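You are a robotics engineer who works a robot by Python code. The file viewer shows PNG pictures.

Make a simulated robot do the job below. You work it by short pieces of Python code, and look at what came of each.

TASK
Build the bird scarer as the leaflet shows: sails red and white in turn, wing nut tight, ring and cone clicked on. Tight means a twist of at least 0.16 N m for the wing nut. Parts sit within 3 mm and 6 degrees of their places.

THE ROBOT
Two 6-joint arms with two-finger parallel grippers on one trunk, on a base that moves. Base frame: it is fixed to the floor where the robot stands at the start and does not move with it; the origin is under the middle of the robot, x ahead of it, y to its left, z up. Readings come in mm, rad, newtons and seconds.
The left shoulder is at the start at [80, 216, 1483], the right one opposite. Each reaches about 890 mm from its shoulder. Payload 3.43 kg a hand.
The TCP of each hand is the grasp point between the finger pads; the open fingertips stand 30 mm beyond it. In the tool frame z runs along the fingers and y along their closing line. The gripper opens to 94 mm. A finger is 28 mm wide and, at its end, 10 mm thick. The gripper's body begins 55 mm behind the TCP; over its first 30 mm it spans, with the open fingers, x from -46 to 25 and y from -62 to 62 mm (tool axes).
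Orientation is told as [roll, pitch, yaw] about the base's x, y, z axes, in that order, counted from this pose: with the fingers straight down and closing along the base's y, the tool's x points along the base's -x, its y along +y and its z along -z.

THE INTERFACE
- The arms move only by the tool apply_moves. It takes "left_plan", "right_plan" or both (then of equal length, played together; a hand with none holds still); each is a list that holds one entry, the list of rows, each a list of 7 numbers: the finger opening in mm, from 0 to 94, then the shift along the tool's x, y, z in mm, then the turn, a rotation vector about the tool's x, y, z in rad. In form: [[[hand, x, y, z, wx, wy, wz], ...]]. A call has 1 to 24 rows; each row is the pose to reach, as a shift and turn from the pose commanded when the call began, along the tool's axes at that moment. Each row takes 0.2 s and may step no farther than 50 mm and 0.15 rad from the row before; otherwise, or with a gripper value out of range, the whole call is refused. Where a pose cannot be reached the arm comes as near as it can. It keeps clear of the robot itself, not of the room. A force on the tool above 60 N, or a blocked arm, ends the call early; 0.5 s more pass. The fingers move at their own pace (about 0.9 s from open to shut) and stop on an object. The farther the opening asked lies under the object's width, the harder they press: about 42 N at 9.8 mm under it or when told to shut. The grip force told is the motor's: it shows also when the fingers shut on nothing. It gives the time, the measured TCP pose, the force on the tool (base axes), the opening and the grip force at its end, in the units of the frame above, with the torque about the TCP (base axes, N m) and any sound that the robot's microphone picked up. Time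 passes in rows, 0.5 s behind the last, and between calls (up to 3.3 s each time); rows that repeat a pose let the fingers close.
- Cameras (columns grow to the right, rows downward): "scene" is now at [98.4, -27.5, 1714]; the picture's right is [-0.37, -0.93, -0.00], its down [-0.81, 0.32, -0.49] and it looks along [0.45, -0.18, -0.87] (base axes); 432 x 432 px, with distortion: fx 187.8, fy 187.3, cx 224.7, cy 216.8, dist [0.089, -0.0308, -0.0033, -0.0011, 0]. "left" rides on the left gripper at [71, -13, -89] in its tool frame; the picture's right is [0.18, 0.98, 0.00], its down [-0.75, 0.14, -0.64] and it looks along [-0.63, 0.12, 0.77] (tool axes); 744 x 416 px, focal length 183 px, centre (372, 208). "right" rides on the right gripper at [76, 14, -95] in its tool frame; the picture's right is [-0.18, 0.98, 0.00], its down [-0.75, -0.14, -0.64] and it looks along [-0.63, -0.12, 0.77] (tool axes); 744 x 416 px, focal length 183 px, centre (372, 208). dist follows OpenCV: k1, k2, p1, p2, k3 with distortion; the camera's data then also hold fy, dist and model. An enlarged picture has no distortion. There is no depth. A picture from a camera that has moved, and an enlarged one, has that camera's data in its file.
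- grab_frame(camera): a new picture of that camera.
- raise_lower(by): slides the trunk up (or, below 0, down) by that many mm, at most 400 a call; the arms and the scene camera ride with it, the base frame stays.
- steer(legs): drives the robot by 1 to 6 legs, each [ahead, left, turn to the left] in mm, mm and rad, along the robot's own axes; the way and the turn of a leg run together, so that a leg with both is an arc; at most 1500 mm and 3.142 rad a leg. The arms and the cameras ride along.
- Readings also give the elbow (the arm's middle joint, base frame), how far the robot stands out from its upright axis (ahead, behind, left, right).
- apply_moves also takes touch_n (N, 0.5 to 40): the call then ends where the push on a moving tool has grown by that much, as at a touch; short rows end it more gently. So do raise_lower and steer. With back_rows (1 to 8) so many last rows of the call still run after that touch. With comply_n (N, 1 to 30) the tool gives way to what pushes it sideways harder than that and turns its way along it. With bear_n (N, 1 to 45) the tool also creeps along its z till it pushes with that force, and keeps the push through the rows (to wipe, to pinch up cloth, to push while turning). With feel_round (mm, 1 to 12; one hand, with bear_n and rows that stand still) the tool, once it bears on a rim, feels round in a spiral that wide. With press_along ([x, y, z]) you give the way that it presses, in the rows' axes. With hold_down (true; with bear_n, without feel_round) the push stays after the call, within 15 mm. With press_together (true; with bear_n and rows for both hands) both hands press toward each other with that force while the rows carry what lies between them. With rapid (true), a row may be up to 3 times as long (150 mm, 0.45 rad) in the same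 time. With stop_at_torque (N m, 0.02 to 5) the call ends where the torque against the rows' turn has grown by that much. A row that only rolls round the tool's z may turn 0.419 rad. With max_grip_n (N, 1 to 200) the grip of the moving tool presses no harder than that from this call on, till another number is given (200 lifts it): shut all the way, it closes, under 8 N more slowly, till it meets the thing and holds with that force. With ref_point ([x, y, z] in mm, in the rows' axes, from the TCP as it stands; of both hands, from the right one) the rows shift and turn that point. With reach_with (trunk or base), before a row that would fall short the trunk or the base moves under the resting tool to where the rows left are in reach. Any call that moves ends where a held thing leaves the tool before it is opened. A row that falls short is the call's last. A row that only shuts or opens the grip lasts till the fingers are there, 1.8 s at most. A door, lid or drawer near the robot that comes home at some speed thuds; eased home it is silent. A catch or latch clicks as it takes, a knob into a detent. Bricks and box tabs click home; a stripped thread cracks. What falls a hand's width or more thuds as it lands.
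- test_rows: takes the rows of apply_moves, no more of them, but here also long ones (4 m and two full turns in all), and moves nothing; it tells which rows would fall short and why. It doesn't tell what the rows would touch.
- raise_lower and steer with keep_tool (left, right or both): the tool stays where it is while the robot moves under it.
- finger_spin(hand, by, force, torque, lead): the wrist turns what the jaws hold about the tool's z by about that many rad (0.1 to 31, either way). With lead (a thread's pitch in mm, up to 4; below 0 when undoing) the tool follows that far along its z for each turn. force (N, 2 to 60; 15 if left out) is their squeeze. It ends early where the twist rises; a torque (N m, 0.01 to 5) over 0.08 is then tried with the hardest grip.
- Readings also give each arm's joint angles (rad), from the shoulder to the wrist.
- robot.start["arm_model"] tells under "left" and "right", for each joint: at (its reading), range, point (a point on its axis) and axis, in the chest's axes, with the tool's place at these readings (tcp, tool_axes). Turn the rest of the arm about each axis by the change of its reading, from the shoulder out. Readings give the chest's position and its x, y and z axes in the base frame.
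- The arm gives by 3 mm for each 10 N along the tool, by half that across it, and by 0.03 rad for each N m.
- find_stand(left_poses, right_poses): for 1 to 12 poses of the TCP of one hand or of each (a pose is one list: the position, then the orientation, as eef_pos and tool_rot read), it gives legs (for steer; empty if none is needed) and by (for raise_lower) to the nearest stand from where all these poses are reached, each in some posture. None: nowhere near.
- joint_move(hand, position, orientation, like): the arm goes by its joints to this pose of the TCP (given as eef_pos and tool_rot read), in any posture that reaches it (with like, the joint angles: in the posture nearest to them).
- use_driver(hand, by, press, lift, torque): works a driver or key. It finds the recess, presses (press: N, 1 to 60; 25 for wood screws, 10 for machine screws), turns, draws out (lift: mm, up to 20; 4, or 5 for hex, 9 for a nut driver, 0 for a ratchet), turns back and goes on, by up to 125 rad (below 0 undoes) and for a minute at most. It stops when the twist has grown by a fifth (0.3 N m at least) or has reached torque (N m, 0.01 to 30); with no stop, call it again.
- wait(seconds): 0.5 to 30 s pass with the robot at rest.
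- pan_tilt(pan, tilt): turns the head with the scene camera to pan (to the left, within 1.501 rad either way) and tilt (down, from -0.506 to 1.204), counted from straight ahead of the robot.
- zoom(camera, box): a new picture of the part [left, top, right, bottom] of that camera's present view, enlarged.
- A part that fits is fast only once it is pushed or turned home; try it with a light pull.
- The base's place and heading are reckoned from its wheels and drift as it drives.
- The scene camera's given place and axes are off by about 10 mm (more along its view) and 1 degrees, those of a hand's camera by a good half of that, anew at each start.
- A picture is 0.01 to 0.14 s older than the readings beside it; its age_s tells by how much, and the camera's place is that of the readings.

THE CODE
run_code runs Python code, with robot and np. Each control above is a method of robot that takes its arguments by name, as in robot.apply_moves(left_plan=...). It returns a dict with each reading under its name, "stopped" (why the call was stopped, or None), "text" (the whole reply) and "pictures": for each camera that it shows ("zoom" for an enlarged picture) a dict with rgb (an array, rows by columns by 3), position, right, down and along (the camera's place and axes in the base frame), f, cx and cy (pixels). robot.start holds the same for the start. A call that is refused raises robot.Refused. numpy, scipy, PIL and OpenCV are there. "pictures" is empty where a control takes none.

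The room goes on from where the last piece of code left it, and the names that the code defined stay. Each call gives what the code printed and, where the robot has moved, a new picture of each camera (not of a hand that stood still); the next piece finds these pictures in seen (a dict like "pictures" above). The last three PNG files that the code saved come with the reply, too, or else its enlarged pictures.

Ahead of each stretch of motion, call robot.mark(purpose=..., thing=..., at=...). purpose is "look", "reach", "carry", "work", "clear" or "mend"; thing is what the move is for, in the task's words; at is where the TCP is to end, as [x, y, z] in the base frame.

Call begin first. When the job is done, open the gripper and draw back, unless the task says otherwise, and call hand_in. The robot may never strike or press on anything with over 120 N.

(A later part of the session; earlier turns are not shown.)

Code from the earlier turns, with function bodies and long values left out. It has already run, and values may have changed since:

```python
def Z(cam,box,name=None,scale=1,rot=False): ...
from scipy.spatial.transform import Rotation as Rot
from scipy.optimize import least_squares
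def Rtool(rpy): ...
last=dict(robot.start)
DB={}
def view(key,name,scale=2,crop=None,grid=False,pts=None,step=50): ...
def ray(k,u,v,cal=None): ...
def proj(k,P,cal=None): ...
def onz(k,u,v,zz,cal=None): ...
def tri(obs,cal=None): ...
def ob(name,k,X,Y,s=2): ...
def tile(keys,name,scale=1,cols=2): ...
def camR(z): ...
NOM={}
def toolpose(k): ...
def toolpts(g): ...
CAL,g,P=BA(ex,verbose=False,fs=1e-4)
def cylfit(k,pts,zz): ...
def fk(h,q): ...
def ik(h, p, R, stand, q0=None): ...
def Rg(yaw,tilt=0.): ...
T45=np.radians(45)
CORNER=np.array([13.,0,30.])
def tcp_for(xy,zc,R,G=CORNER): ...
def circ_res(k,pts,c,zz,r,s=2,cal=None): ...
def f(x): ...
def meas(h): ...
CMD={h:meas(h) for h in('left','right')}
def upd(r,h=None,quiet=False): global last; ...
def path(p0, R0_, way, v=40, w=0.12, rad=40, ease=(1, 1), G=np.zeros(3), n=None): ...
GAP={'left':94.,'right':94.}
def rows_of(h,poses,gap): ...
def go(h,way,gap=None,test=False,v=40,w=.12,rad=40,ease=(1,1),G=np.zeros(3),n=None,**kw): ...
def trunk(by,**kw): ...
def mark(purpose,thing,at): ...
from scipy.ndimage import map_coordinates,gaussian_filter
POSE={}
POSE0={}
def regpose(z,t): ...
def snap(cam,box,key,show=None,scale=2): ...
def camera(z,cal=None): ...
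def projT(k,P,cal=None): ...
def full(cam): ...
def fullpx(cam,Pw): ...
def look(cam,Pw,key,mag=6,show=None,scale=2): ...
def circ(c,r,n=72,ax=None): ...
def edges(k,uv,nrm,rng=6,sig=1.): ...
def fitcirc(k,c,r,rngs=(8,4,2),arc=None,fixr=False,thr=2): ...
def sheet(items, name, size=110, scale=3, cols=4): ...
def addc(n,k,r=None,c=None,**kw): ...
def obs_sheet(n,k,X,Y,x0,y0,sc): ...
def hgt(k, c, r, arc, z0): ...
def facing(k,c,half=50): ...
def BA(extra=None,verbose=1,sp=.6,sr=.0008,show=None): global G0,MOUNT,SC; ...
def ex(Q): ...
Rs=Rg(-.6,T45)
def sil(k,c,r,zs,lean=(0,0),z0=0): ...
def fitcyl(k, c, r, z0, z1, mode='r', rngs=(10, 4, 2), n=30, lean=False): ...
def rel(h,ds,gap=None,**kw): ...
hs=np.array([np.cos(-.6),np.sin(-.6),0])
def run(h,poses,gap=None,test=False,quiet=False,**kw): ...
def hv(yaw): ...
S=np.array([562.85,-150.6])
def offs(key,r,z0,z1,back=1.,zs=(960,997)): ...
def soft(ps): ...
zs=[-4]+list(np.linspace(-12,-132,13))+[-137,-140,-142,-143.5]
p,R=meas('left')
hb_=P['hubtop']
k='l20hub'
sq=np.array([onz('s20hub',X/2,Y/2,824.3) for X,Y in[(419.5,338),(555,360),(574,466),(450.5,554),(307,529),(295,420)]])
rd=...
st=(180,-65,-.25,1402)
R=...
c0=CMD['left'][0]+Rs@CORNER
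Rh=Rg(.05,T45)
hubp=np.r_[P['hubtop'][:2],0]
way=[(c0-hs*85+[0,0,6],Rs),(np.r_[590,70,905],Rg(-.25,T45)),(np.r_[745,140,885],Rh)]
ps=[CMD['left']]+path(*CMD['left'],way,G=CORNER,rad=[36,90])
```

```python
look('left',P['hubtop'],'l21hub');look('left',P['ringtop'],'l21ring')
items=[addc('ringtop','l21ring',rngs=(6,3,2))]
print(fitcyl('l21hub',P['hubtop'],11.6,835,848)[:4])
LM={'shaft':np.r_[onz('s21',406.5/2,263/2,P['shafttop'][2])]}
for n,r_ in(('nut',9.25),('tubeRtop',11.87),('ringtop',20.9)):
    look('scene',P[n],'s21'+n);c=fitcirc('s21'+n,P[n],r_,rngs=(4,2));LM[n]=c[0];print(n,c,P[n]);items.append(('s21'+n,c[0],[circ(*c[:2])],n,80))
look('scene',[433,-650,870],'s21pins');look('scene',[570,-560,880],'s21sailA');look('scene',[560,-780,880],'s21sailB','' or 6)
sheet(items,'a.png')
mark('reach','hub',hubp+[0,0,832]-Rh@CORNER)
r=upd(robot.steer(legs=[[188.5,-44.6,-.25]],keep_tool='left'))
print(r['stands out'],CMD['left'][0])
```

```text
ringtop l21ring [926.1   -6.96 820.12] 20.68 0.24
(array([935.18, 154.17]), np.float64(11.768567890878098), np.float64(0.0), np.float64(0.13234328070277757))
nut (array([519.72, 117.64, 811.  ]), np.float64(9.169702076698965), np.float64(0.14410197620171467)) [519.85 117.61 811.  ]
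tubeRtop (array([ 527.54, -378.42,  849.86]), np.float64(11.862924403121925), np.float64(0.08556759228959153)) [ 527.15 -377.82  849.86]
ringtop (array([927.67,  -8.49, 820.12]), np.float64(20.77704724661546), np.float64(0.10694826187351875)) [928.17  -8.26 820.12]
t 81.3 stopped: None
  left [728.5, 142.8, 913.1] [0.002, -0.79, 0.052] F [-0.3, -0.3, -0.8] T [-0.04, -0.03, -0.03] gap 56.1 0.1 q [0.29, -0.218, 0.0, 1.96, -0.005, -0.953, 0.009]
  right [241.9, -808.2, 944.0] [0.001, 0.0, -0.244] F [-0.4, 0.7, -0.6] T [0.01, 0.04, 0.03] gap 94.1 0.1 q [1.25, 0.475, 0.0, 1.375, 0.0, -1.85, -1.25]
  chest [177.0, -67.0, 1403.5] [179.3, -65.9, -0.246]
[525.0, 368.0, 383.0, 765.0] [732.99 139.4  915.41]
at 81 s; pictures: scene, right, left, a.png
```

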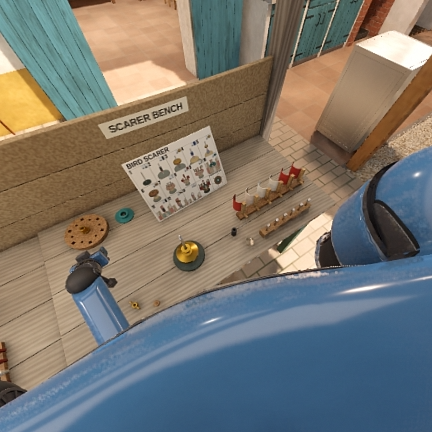

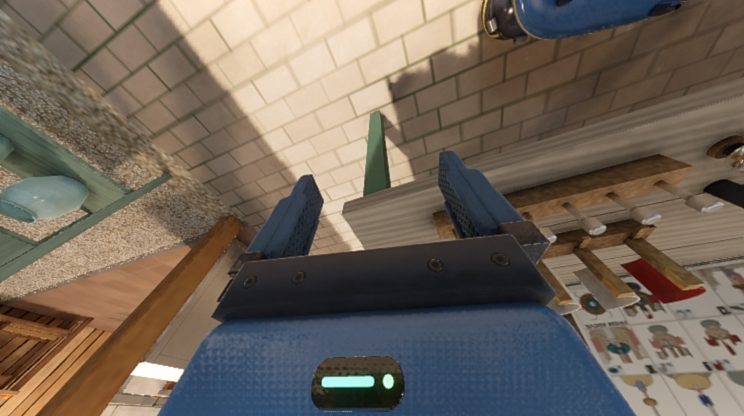

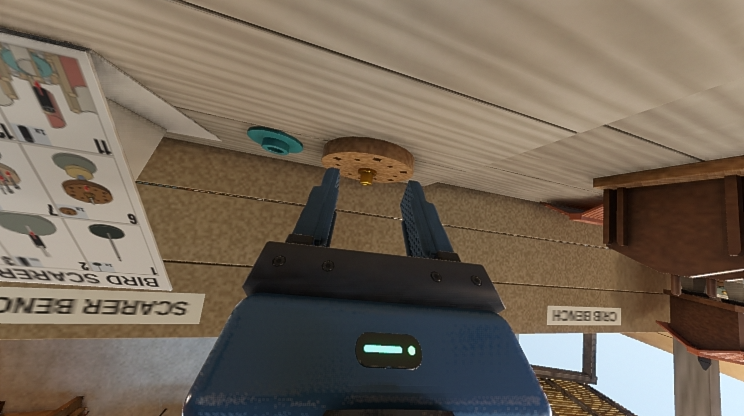

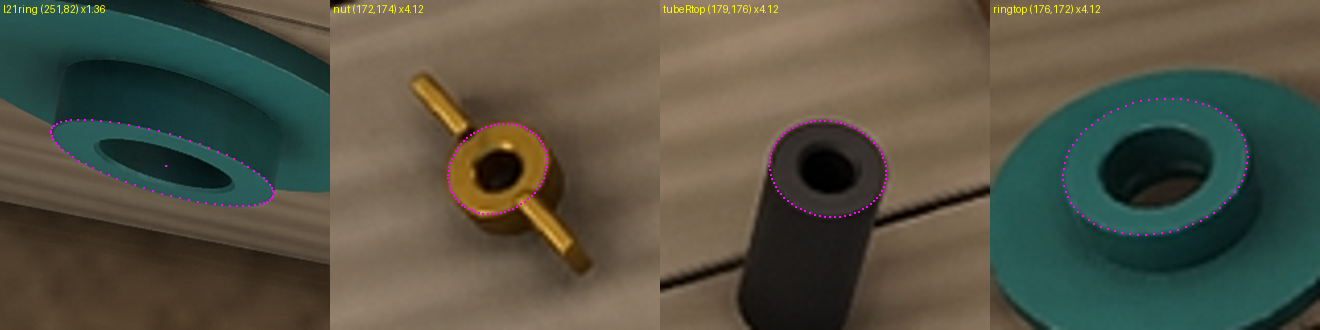

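```python
CMD['right']=meas('right')
z=full('left');CMD['left']=(POSE[z['pid']][0],meas('left')[1])
W={n:P[n].copy() for n in P};W['shafttop'][:2]=[562.85,-150.7]
d0=np.array([-5,3,0.]);items=[];A=[];B=[]
for n,r_ in(('nut',9.25),('tubeRtop',11.87),('ringtop',20.8)):
    k='s22'+n;look('scene',W[n]+d0,k);c=fitcirc(k,W[n]+d0,r_,rngs=(8,4,2));print(n,c,c[0]-LM[n],c[0]-W[n]);items.append((k,c[0],[circ(*c[:2])],n,90));A.append(LM[n]);B.append(c[0])
for n in('shafttop','hubtop'):
    k='s22'+n;look('scene',W[n]+d0,k);items.append((k,W[n]+d0,[W[n]+d0],n,55))
look('left',W['hubtop']+d0,'l22hub');look('left',W['ringtop']+d0,'l22ring')
c=fitcirc('l22ring',W['ringtop']+d0,20.8,rngs=(8,4,2));print(c,c[0]-W['ringtop']);items.append(('l22ring',c[0],[circ(*c[:2])],'lring',250))
print(fitcyl('l22hub',W['hubtop']+d0,11.7,835,848)[:4])
sheet(items,'a.png',cols=3)
```

```text
nut (array([515.42, 120.75, 811.  ]), np.float64(4.762952095259711), np.float64(0.15280576918612038)) [-4.3   3.11  0.  ] [-4.43  3.13  0.  ]
tubeRtop (array([ 526.05, -375.54,  849.86]), np.float64(11.866267328381925), np.float64(0.11043374384639242)) [-1.49  2.88  0.  ] [-1.1   2.28  0.  ]
ringtop (array([924.71,  -3.6 , 820.12]), np.float64(20.832586535639187), np.float64(0.08892667598906998)) [-2.96  4.89  0.  ] [-3.46  4.65  0.  ]
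(array([921.27,  -2.09, 820.12]), np.float64(20.73118308107713), np.float64(0.394962639766054)) [-6.9   6.16  0.  ]
(array([929.96, 159.12]), np.float64(11.77820998589384), np.float64(0.0), np.float64(0.17403755048329936))
at 81 s; pictures: a.png
```

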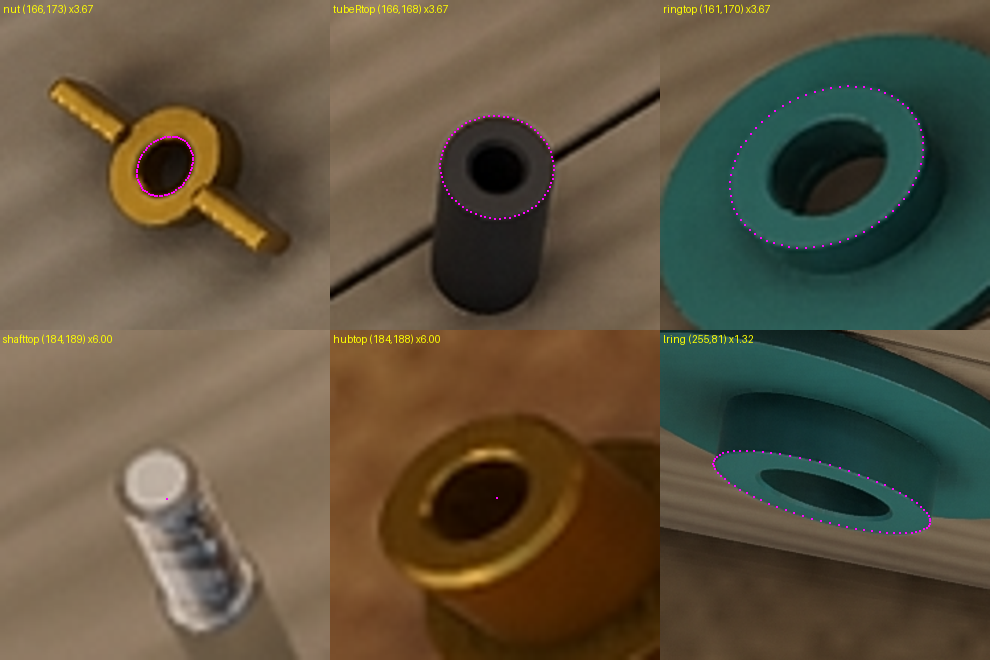

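```python
A.append(LM['shaft']);B.append(onz('s22shafttop',184+157/6,189+(477-330)/6,LM['shaft'][2]))
A.append(onz('s20hub',411/2,403/2,851.2));B.append(onz('s22hubtop',184+(481-330)/6,188+(497-330)/6,851.2))
def fitse2(A,B):
    # transform that takes B (reported) to A (world)
    A=np.array(A)[:,:2];B=np.array(B)[:,:2];a=A-A.mean(0);b=B-B.mean(0)
    th=np.arctan2((b[:,0]*a[:,1]-b[:,1]*a[:,0]).sum(),(a*b).sum());Rz=Rot.from_euler('z',th).as_matrix()
    t=np.r_[A.mean(0)-Rz[:2,:2]@B.mean(0),0];print('th',np.degrees(th),'t',t,'res',(B@Rz[:2,:2].T+t[:2]-A).round(1).tolist());return Rz,t
FRAME=fitse2(A,B)
def meas(h): return FRAME[0]@np.array(last[h+'_eef_pos'],float)+FRAME[1],FRAME[0]@Rtool(last[h+'_tool_rot'])
def toworld(z):
    z['position']=FRAME[0]@np.array(z['position'])+FRAME[1]
    for a in('right','down','along'): z[a]=FRAME[0]@np.array(z[a])
def regpose(z,t):
    h=z['cam'];z['pid']=(h,t);toworld(z)
    if h=='scene' or z['pid'] in POSE: return
    p,R=meas(h);pc=np.array(z['position'])-R@NOM[h][0]
    POSE0[z['pid']]=POSE[z['pid']]=((pc+p)/2,R)
def run(h,poses,gap=None,test=False,quiet=False,**kw):
    if gap is None: gap=GAP[h]
    rows=rows_of(h,poses,gap)
    if test:
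        r=robot.test_rows(**{h+'_plan':[rows]});print(len(rows),'rows:',r['text']);return r
    start=CMD[h]
    r=upd(robot.apply_moves(**{h+'_plan':[rows]},**kw),h,quiet)
    GAP[h]=rows[-1][0];p,R=meas(h)
    if h in r['pictures']: p=(p+FRAME[0]@np.array(r['pictures'][h]['position'])+FRAME[1]-R@NOM[h][0])/2
    if r['stopped'] and "row's line" in r['text'] and not kw.get('back_rows'):
        Q=[start]+list(poses);best=None
        for (a,Ra),(b,Rb_) in zip(Q[:-1],Q[1:]):
            u=np.clip((p-a)@(b-a)/((b-a)@(b-a)+1e-9),0,1);q=a+(b-a)*u;d=np.linalg.norm(q-p)
            if best is None or d<best[0]: best=(d,q,Rb_)
        CMD[h]=best[1:]
    elif r['stopped'] or kw.get('bear_n') or kw.get('comply_n'): CMD[h]=(p,R)
    else: CMD[h]=poses[-1]
    if not quiet: print('  world',p,'meas-cmd',p-CMD[h][0],np.degrees(Rot.from_matrix(R@CMD[h][1].T).as_rotvec()))
    return r
def mark(purpose,thing,at): robot.mark(purpose=purpose,thing=thing,at=[float(x) for x in FRAME[0].T@(np.array(at,float)-FRAME[1])])
def resync():
    t=last['time_s']
    for h in('left','right'):
        POSE.pop((h,t),None);z=full(h);CMD[h]=POSE[z['pid']]
    full('scene')
resync();print(CMD['left'][0],CMD['right'][0])
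look('left',P['hubtop'],'l22hub');print(fitcyl('l22hub',P['hubtop'],11.7,835,848)[:4])
hubp=np.r_[935.6,154.3,0]
ps=soft(path(*CMD['left'],[(hubp-hv(.05)*32+[0,0,850],Rh)],G=CORNER,v=38))
run('left',ps,gap=50);
snap('left',[280,110,480,230],'l23','a.png')
```

```text
th -0.2904889199591964 t [ 3.43 -0.12  0.  ] res [[-0.3, 0.4], [0.0, 0.1], [0.4, 0.1], [0.1, -0.2], [-0.3, -0.3]]
[732.46 138.8  913.96] [ 241.32 -809.67  944.39]
(array([935.16, 154.4 ]), np.float64(11.803486453013255), np.float64(0.0), np.float64(0.17266266386643953))
t 83.2 stopped: None
  left [888.6, 156.3, 880.5] [0.002, -0.79, 0.052] F [0.7, 0.7, 0.1] T [-0.04, 0.01, -0.02] gap 49.9 0.0 q [0.305, 0.227, 0.0, 1.356, 0.009, -0.796, -0.012]
  chest [177.5, -67.3, 1403.5] [179.2, -65.9, -0.246]
  > left joints allow a turn about the tool's z of: [2.967, -2.967]
  world [892.81 151.67 880.5 ] meas-cmd [ 1.17 -0.43  0.09] [ 0.09 -0.26 -0.09]
at 83 s; pictures: scene, left, a.png
```

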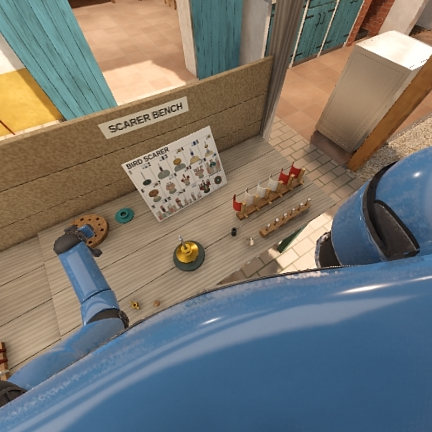

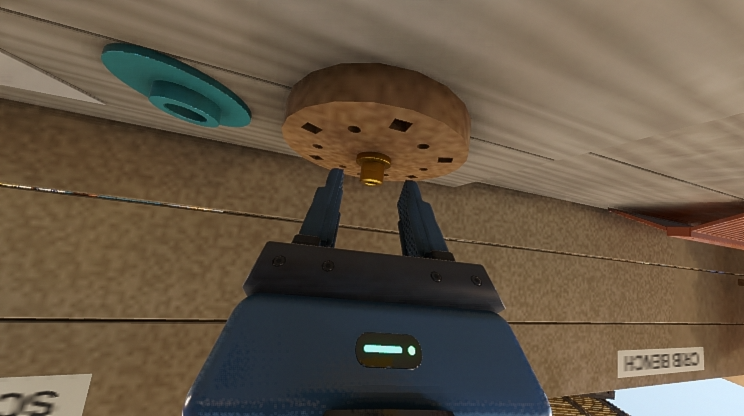

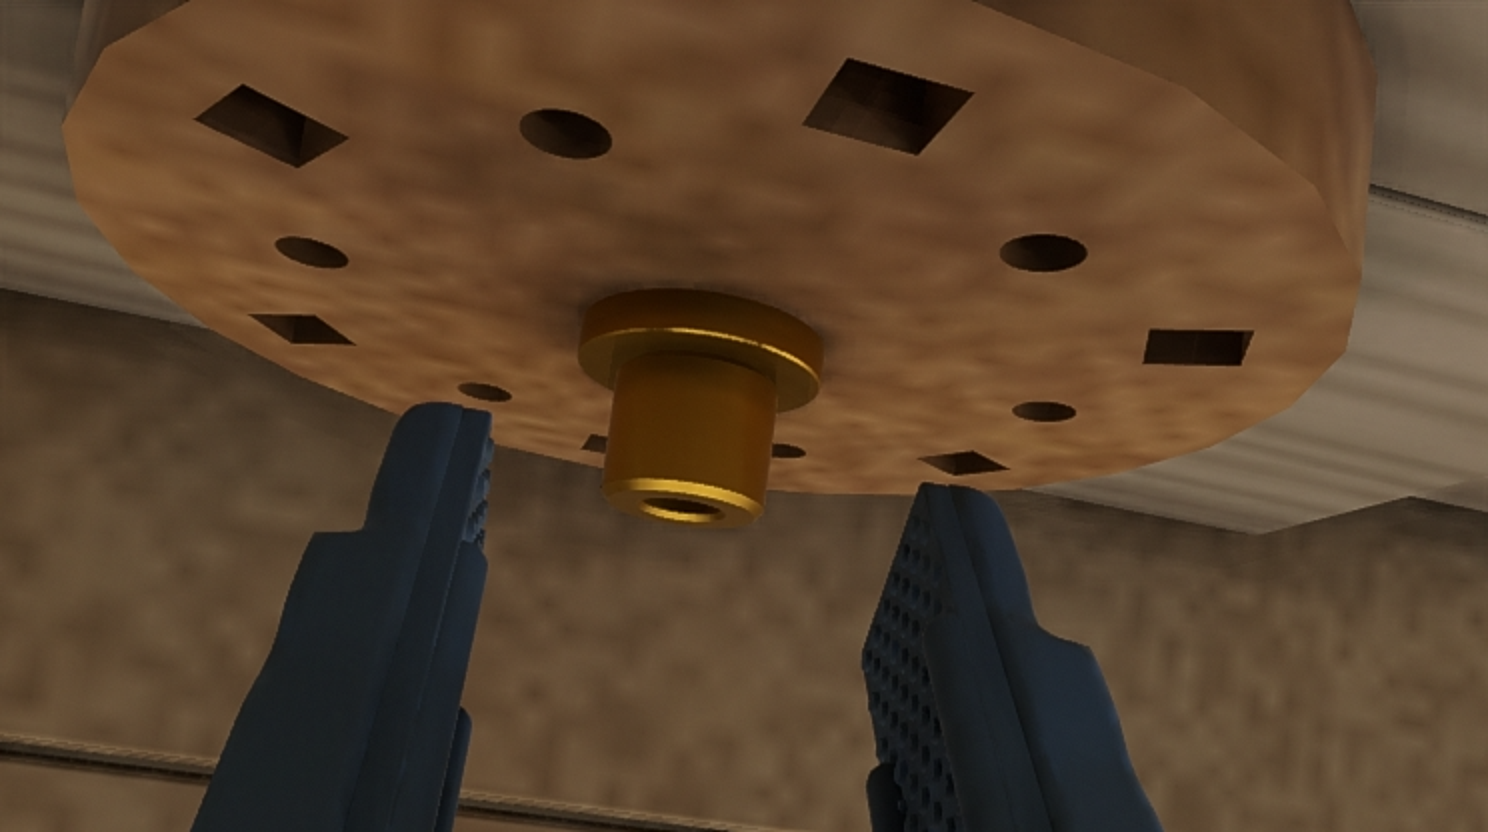

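```python
cs={3:[(849,58),(974,93),(918,155),(803,125)],4:[(243,84),(348,138),(298,167),(194,119)],2:[(1150,329),(1254,331),(1241,366),(1143,364)]}
rdp={3:(566,134),2:(1043,253),4:(312,252),1:(1044,411),5:(485,392)}
def f(x):
    c=x[:2];zz=x[2];a=x[3];w=x[4];rr=x[5];r=[]
    for i,pts in cs.items():
        an=a+i*np.pi/3;e=np.array([np.cos(an),np.sin(an)]);t=np.array([-e[1],e[0]])
        Q=proj('l23',np.array([np.r_[c+e*(68+sa*w/2)+t*sb*w/2,zz] for sa in(-1,1) for sb in(-1,1)]))
        for p_ in pts:
            d=Q-np.array(p_)/2;r+=list(d[np.argmin((d**2).sum(1))])
    for i,p_ in rdp.items():
        an=a+(i+.5)*np.pi/3;r+=list(proj('l23',np.r_[c+rr*np.array([np.cos(an),np.sin(an)]),zz])-np.array(p_)/2)
    return r
s=least_squares(f,[935.6,154.3,824.3,np.radians(-4),12,56]);print(s.x,np.degrees(s.x[3]),np.abs(s.fun).max())
an=s.x[3]+3.5*np.pi/3;print(fitcirc('l23',np.r_[s.x[:2]+56*np.array([np.cos(an),np.sin(an)]),s.x[2]],4.5,rngs=(5,2)))
print(fitcyl('l23',s.x,11.8,835,848)[:4],fitcirc('l23',np.r_[s.x[:2],830],17.5,rngs=(4,2),arc=facing('l23',s.x,80)))
p,R=POSE[DB['l23']['pid']];print(p+R@CORNER,p-CMD['left'][0])
```

```text
[937.51 154.13 824.11  -0.07  12.36  56.  ] -4.119421236714706 0.6619820386683273
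(array([887.18, 129.65, 824.11]), np.float64(4.884861918370584), np.float64(0.04329040260031933))
(array([937.51, 154.12]), np.float64(11.881500728976558), np.float64(0.0), np.float64(0.13367775383495872)) (array([939.3 , 153.94, 830.  ]), np.float64(18.366213510280065), np.float64(0.1223105905382359))
[904.22 151.93 850.46] [ 0.44 -0.8   0.4 ]
at 83 s; pictures: none, as the robot has not moved
```

```python
hubp=np.array([937.1,154.4,0])
ps=soft(path(*CMD['left'],[(hubp+[-.2,.4,832.3],Rh)],v=12,G=CORNER))
run('left',ps+[ps[-1]],gap=[50]*len(ps)+[10]);
snap('left',[280,110,480,230],'l24','a.png');snap('left',[312,150,436,220],'l24b')
p,R=POSE[DB['l24']['pid']];cn=p+R@CORNER;print(cn,(hubp-cn)@hv(.05))
print(fitcyl('l24b',hubp,17.9,825,829,n=10)[:4])
YH=-.75;Rp=Rg(YH,T45);st=(180,-65,-.25,1483)
print(*ik('left',tcp_for(S,1080,Rp),Rp,st),*ik('left',tcp_for(S,932,Rp),Rp,st))
```

```text
t 85.5 stopped: None
  left [920.3, 158.6, 862.4] [-0.006, -0.783, 0.057] F [-0.3, -0.3, 1.0] T [0.04, 0.04, 0.02] gap 23.4 42.1 q [0.305, 0.346, 0.0, 1.131, 0.016, -0.693, -0.016]
  chest [177.5, -67.3, 1403.5] [179.3, -65.9, -0.246]
  > left joints allow a turn about the tool's z of: [2.967, -2.967]
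  world [924.52 153.81 862.4 ] meas-cmd [-0.37 -0.39 -0.31] [-0.25  0.12 -0.13]
[937.34 153.34 832.59] -0.18559309551616068
(array([937.27, 153.37]), np.float64(18.028194642744275), np.float64(0.0), np.float64(0.1810443219769589))
[-0.64 -0.31  0.    2.41 -0.1  -1.32  0.12] 2.292589087551881e-13 [ 262.62  183.06 1126.86] [-0.64 -0.38  0.    1.99 -0.13 -0.83  0.18] 6.103362861105242e-13 [ 246.23  203.09 1133.37]
at 86 s; pictures: scene, left, a.png
```

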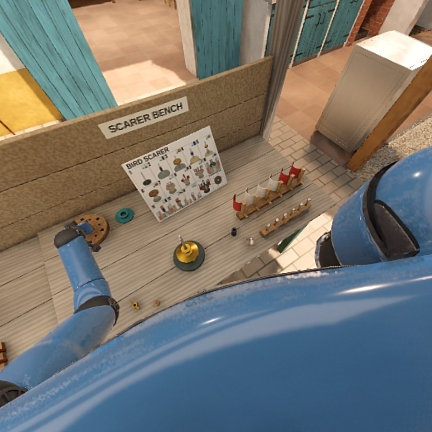

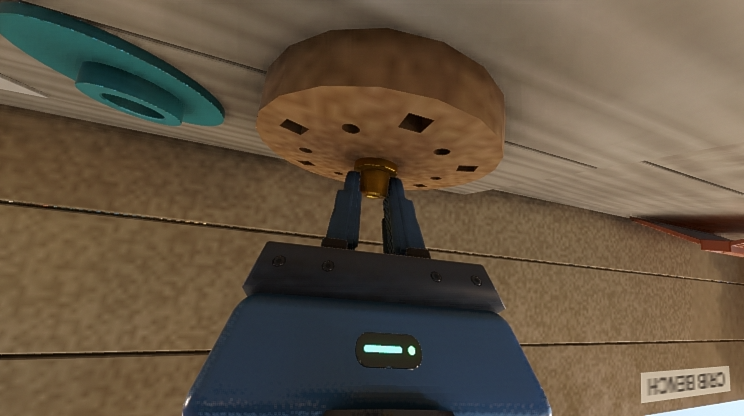

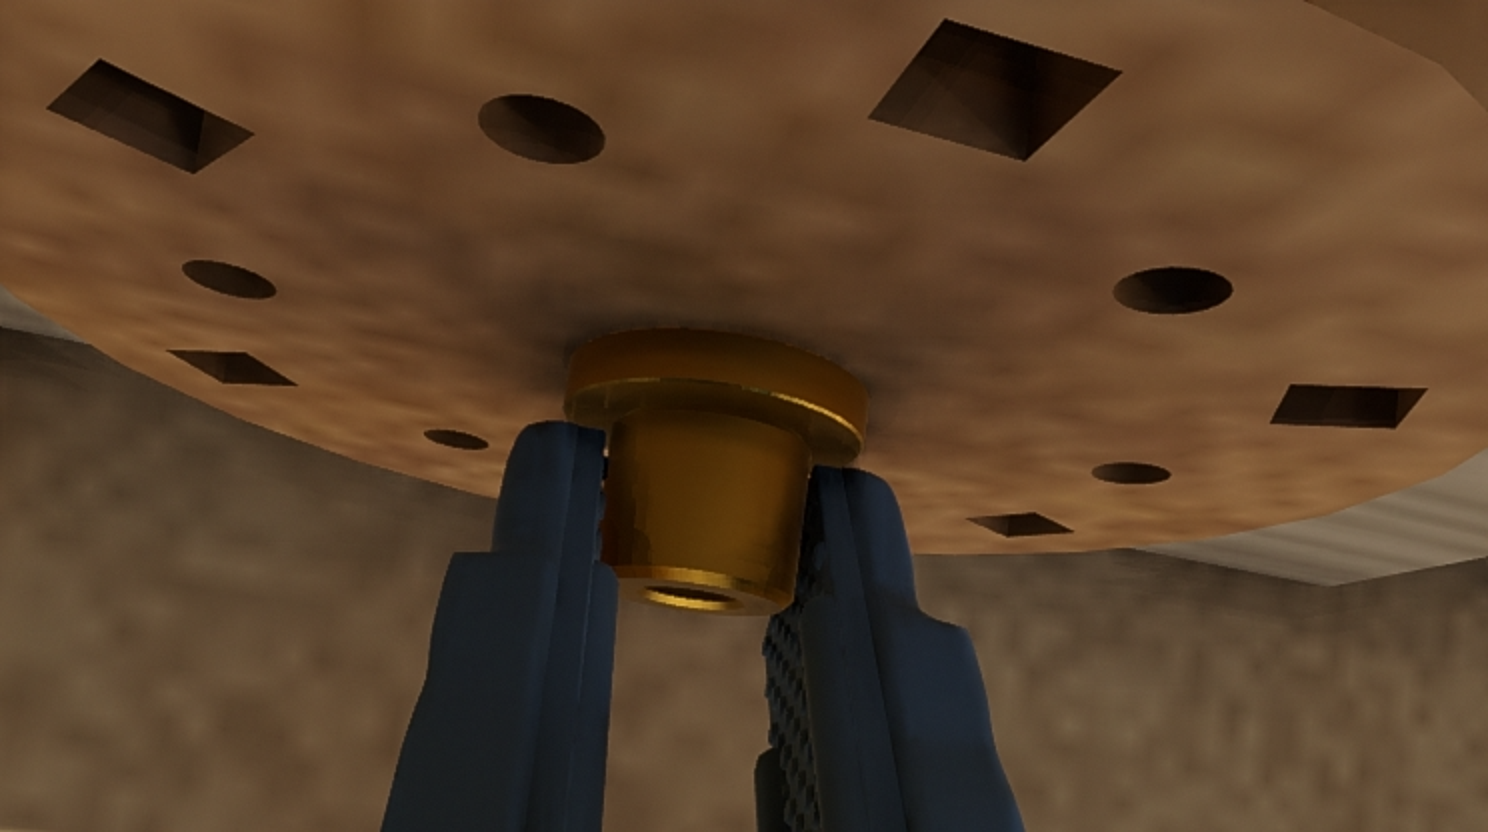

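```python
def hubmodel(x,sq=range(6),rd=range(6),w=12.36,rr=4.88):
    # x: cx,cy,z,angle,tiltx,tilty -> edge points and outward normals (3D)
    Pn=[];Nn=[];ID=[]
    for i in sq:
        an=i*np.pi/3;e=np.array([np.cos(an),np.sin(an),0]);t=np.array([-e[1],e[0],0])
        for nrm,tg in((e,t),(-e,t),(t,e),(-t,e)):
            for u in(-.3,-.1,.1,.3): Pn.append(e*68+nrm*w/2+tg*u*w);Nn.append(nrm);ID.append(i)
    for i in rd:
        an=(i+.5)*np.pi/3;c=56*np.array([np.cos(an),np.sin(an),0])
        for b in np.arange(12)*np.pi/6: nrm=np.array([np.cos(b),np.sin(b),0]);Pn.append(c+rr*nrm);Nn.append(nrm);ID.append(6+i)
    R=Rot.from_rotvec([x[4],x[5],0]).as_matrix()@Rot.from_euler('z',x[3]).as_matrix()
    return np.array(Pn)@R.T+x[:3],np.array(Nn)@R.T,np.array(ID)
def dedges(k,uv,nr,rng,sig=.8):
    # dark inside -> bright outside
    im=gaussian_filter(DB[k]['rgb'][...,0].astype(float),sig);ts=np.arange(-rng,rng+.01,.25)
    V=map_coordinates(im,[uv[:,None,1]+nr[:,None,1]*ts-.5,uv[:,None,0]+nr[:,None,0]*ts-.5],order=1,mode='nearest')
    Gd=V[:,4:]-V[:,:-4];j=Gd.argmax(1);st=Gd.max(1);tt=[]
    for i in range(len(j)):
        a=max(j[i]-4,0);b=min(j[i]+5,Gd.shape[1]);wt=np.clip(Gd[i,a:b]-.7*st[i],0,None)+1e-9;tt.append((ts[2:-2][a:b]*wt).sum()/wt.sum())
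    ok=(j>0)&(j<Gd.shape[1]-1)&(uv[:,0]>rng)&(uv[:,0]<im.shape[1]-rng)&(uv[:,1]>rng)&(uv[:,1]<im.shape[0]-rng)
    return uv+nr*np.array(tt)[:,None],st*ok
def fithub(ks,x0,free=(0,1,2,3),rngs=(10,6,3,2),show=None,thr=8,**kw):
    if isinstance(ks,str): ks=[ks]
    x=np.array(x0,float);free=list(free)
    for rng in rngs:
        Pn,Nn,ID=hubmodel(x,**kw);D=[]
        for k in ks:
            uv=proj(k,Pn);tg=proj(k,Pn+.1*np.cross(Nn,[0,0,1]))-uv;nr=np.c_[tg[:,1],-tg[:,0]];nr/=np.linalg.norm(nr,axis=1)[:,None]
            nr*=np.sign(((proj(k,Pn+.1*Nn)-uv)*nr).sum(1))[:,None];e,st=dedges(k,uv,nr,rng);D.append((k,e,nr,st>thr))
        def f(y):
            xx=x.copy();xx[free]=y;Q=hubmodel(xx,**kw)[0]
            return np.concatenate([((proj(k,Q)-e)*nr).sum(1)[ok] for k,e,nr,ok in D])
        s=least_squares(f,x[free],loss='cauchy',f_scale=max(rng/5,.4),x_scale='jac');x[free]=s.x
    print('hub',x[:3],'ang',np.degrees(x[3]).round(2),'tilt',np.degrees(x[4:]),'n',len(s.fun),'med',np.median(abs(s.fun)).round(2))
    if show: view(ks[0],show,pts=proj(ks[0],hubmodel(x,**kw)[0]))
    return x
xh=fithub('l24',[937.2,153.4,824.2,np.radians(-4.1),0,0],free=range(6))
p,R=POSE[DB['l24']['pid']];HT=R.T@(xh[:3]-p);print('hub centre rel corner',(xh[:3]-p-R@CORNER)@hv(.05),(xh[:3]-p)@R[:,1],xh[2]-(p+R@CORNER)[2])
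mark('carry','hub',np.r_[S,933]-Rp@CORNER)
trunk(80)
S=np.array([562.85,-150.7]);hp=hv(YH)
c0=CMD['left'][0]+CMD['left'][1]@CORNER;tgt=np.r_[S,1072]
way=[(np.r_[720,40,1095],Rg(-.4,T45)),(tgt+[8,10,18],Rp),(tgt,Rp)]
ps=soft(path(*CMD['left'],way,G=CORNER,rad=[90,14],v=36))
run('left',ps,gap=10,test=True)
run('left',ps,gap=10);
snap('left',[240,30,520,230],'l25','a.png')
```

```text
hub [936.77 153.25 824.37] ang -4.18 tilt [ 0.04 -0.03] n 140 med 0.14
hub centre rel corner -0.5773021122693105 -0.03215215212300821 -8.21825763749996
t 87.0 stopped: None
  left [922.6, 158.9, 942.3] [0.0, -0.78, 0.055] F [0.1, 0.1, -4.0] T [0.01, 0.03, 0.0] gap 23.3 42.4 q [0.304, 0.346, 0.0, 1.133, 0.007, -0.698, -0.012]
  right [242.9, -807.5, 1023.0] [0.001, 0.0, -0.244] F [-0.4, -0.5, -0.2] T [0.0, 0.03, 0.01] gap 94.1 0.0 q [1.25, 0.473, 0.0, 1.377, 0.0, -1.85, -1.25]
  chest [177.8, -67.3, 1482.8] [179.2, -65.9, -0.246]
19 rows: every row is in reach
t 91.3 stopped: None
  left [553.7, -139.1, 1102.5] [0.003, -0.784, -0.745] F [-0.1, -0.9, -4.4] T [0.02, 0.04, -0.03] gap 23.3 42.1 q [-0.625, -0.325, 0.0, 2.396, -0.093, -1.293, 0.112]
  chest [177.6, -67.8, 1482.8] [179.3, -65.9, -0.246]
  > left joints allow a turn about the tool's z of: [2.967, -2.793]
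  world [ 556.41 -142.03 1102.5 ] meas-cmd [2.36 0.48 0.09] [ 0.14 -0.02  0.12]
at 91 s; pictures: scene, right, left, a.png
```

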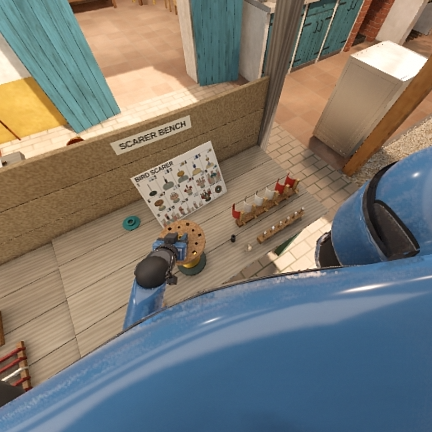

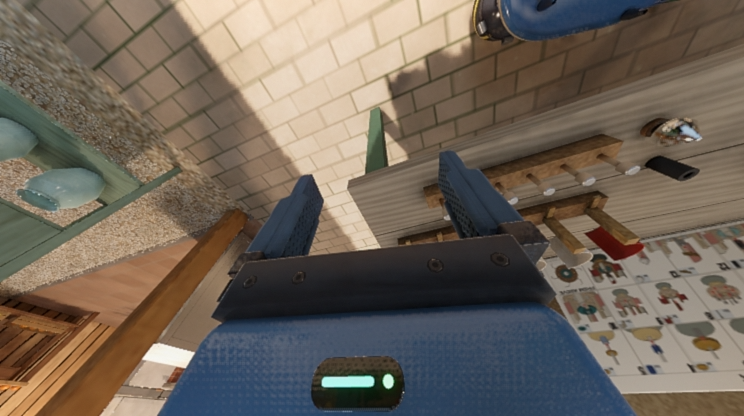

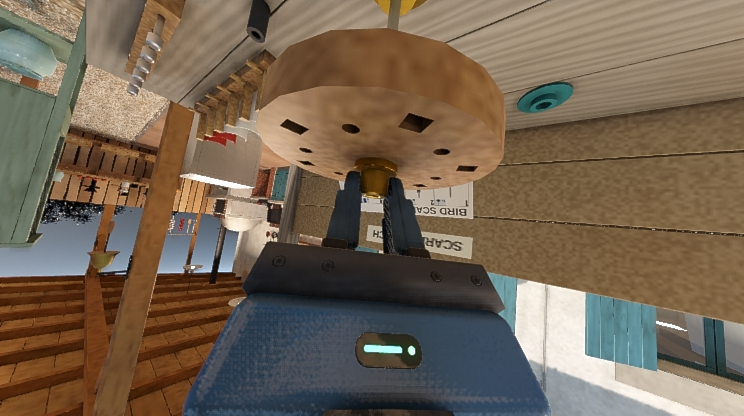

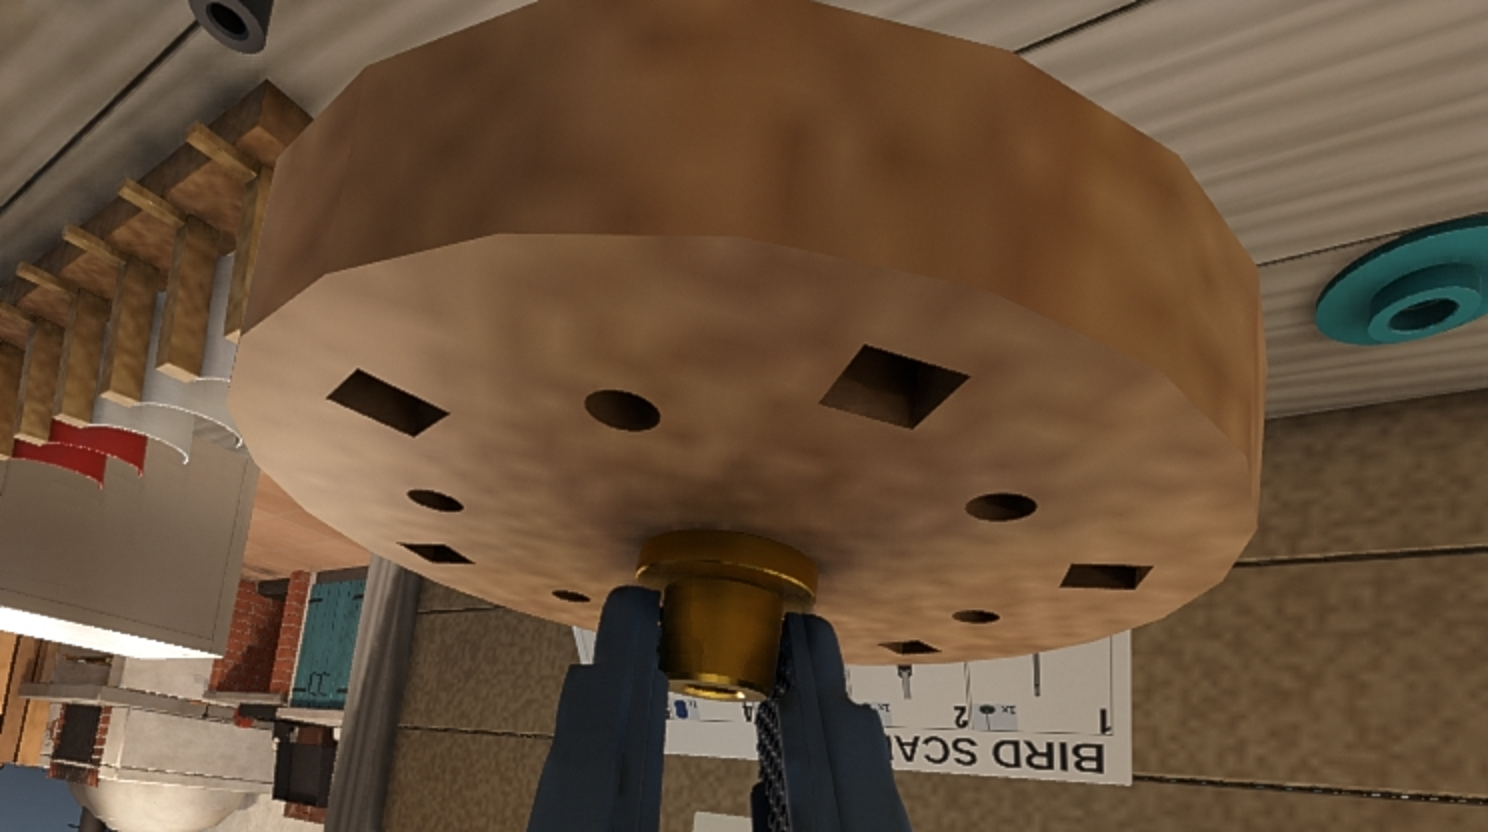

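```python
snap('left',[280,110,480,230],'l25a');snap('left',[335,0,459,70],'l25b')
p,R=POSE[DB['l25a']['pid']];cn=p+R@CORNER
xh=fithub('l25a',np.r_[p+R@HT,np.radians(-4.18)+YH-.05,0,0],free=range(6));print('corner',cn)
a=fitcyl('l25b',S,4.962,905,940,mode='d');print('shaft',a[:4])
c=fitcirc('l25b',np.r_[S,901],18.7,rngs=(12,5,2));print('washer',c)
view('l25b','a.png',pts=proj('l25b',np.vstack([a[4],circ(*c[:2])])))
look('scene',xh[:3],'s25');xs=fithub('s25',xh,free=(0,1,3),rngs=(6,3,2),show='b.png')
```

```text
hub [ 564.57 -150.36 1063.26] ang -49.78 tilt [ 0.21 -0.32] n 140 med 0.17
corner [ 564.95 -150.69 1071.5 ]
shaft (array([ 562.71, -150.46]), 4.962, np.float64(0.0), np.float64(0.059315488635626655))
washer (array([ 563.37, -151.18,  901.  ]), np.float64(18.64205757987153), np.float64(0.18079446226960877))
hub [ 565.44 -150.84 1063.26] ang -49.89 tilt [ 0.21 -0.32] n 94 med 0.15
at 91 s; pictures: a.png, b.png
```

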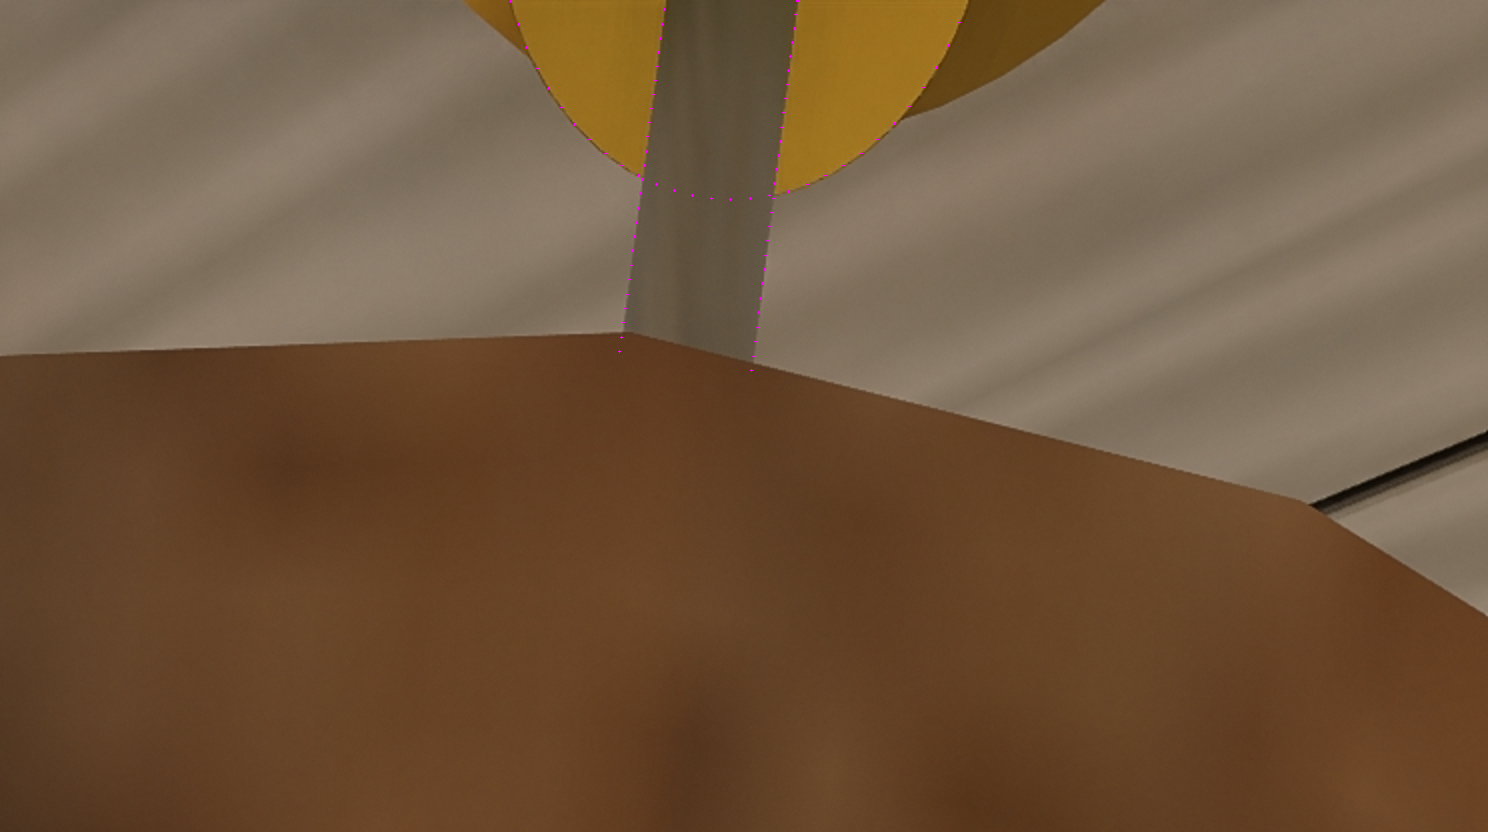

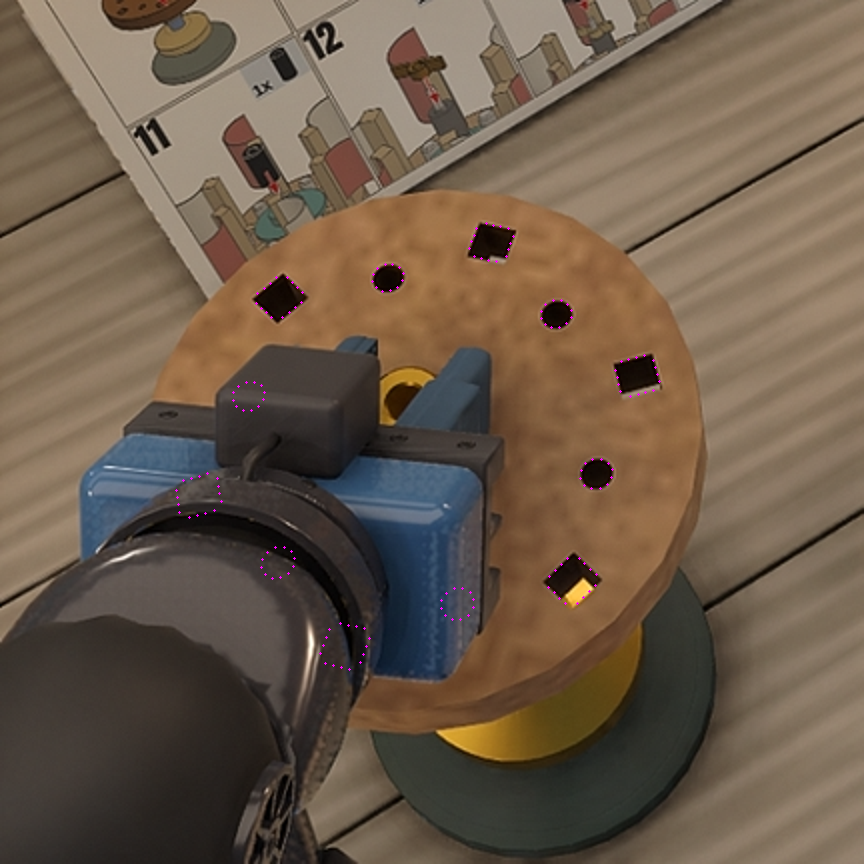

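```python
p0,Rc=CMD['left'];Rn=Rot.from_rotvec(np.radians([-.12,.28,0])).as_matrix()@Rc;c=p0+Rc@HT
run('left',[(c+[-.9,-.2,z]-Rn@HT,Rn) for z in(-3,-7,-12,-18,-24,-30,-33)],gap=10,touch_n=6);
def hubcheck(key,zs):
    snap('left',[280,110,480,230],key+'a');snap('left',[335,0,459,70],key+'b')
    p,R=POSE[DB[key+'a']['pid']]
    xh=fithub(key+'a',np.r_[p+R@HT,np.radians(-49.8),0,0],free=range(6))
    a=fitcyl(key+'b',S,4.962,*zs,mode='d');print('shaft',a[:4],'offset',a[0]-xh[:2])
    c=fitcirc(key+'b',np.r_[S,901],18.7,rngs=(12,5,2));print('washer',c)
    tile([key+'b',key+'a'],'a.png',cols=1)
hubcheck('l26',(902,912))
```

```text
t 93.3 stopped: None
  left [551.5, -137.8, 1069.1] [-0.009, -0.784, -0.737] F [0.0, 0.8, -3.6] T [0.06, 0.02, -0.02] gap 23.3 41.8 q [-0.623, -0.365, 0.0, 2.316, -0.087, -1.175, 0.124]
  chest [177.5, -67.7, 1482.8] [179.3, -65.9, -0.246]
  > left joints allow a turn about the tool's z of: [3.142, -2.793]
  world [ 554.22 -140.72 1069.1 ] meas-cmd [ 0.88  1.91 -0.33] [-0.09  0.03  0.09]
hub [ 563.15 -149.82 1030.86] ang -49.8 tilt [-0.15  0.  ] n 140 med 0.17
shaft (array([ 541.04, -134.05]), 4.962, np.float64(0.0), np.float64(1.477029506981222e-07)) offset [-22.11  15.77]
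washer (array([ 563.7 , -150.87,  901.  ]), np.float64(18.949594897464184), np.float64(0.18923130511727565))
at 93 s; pictures: scene, left, a.png
```

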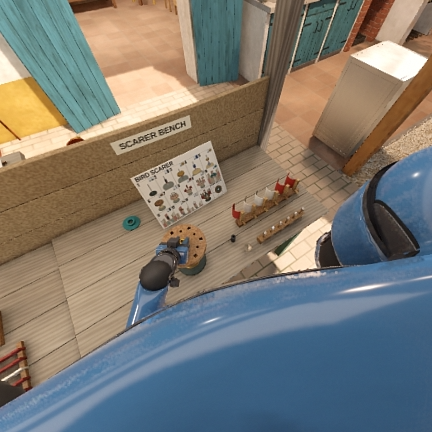

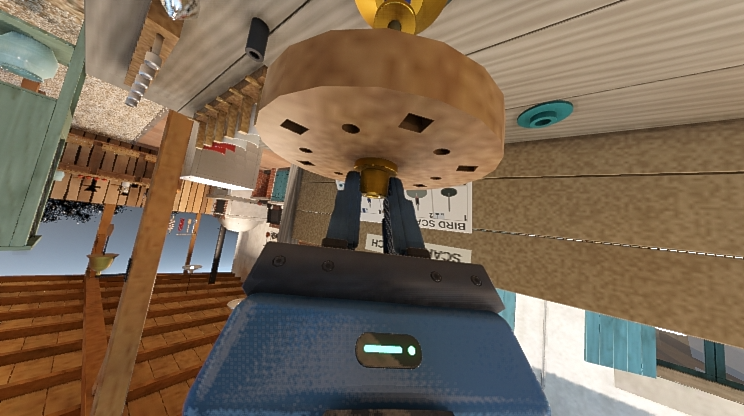

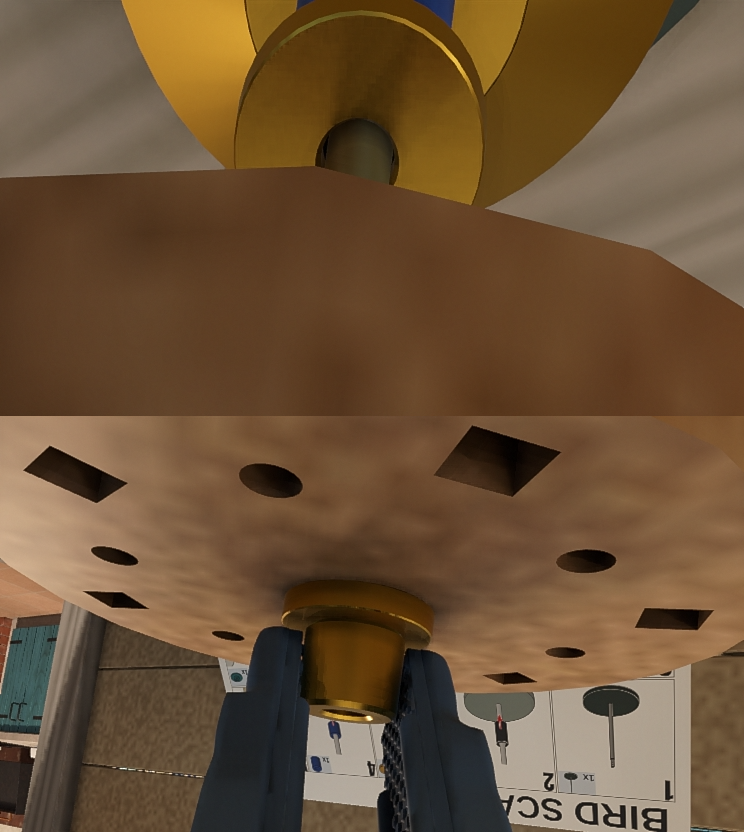

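```python
zs=[-3,-7]+list(np.linspace(-15,-96,10))+[-101,-104,-106,-107.5]
rel('left',[[-.1,-.4,z] for z in zs],gap=10,touch_n=7);
snap('left',[280,110,480,245],'l27','a.png')
p,R=POSE[DB['l27']['pid']];xh=fithub('l27',np.r_[p+R@HT,np.radians(-49.8),0,0],free=range(6))
```

```text
t 95.5 stopped: stopped in row 6 (left hand): the force on the tool changed by as much as was asked; the commanded pose now lies on the row's line, as far along as the tool got
  left [553.3, -139.6, 1039.8] [-0.011, -0.782, -0.737] F [-1.4, 1.1, -4.7] T [0.01, 0.07, 0.0] gap 23.3 41.3 q [-0.62, -0.38, 0.0, 2.234, -0.087, -1.077, 0.131]
  chest [177.4, -67.7, 1482.8] [179.3, -65.9, -0.246]
  > left joints allow a turn about the tool's z of: [3.142, -2.793]
  > stopped in row 6 (left hand): the force on the tool changed by as much as was asked; the commanded pose now lies on the row's line, as far along as the tool got
  world [ 556.01 -142.53 1039.8 ] meas-cmd [ 2.77  0.5  -0.  ] [-0.08  0.17  0.01]
hub [ 563.89 -150.87 1001.3 ] ang -49.94 tilt [-0.08  0.2 ] n 140 med 0.18
at 95 s; pictures: scene, left, a.png
```

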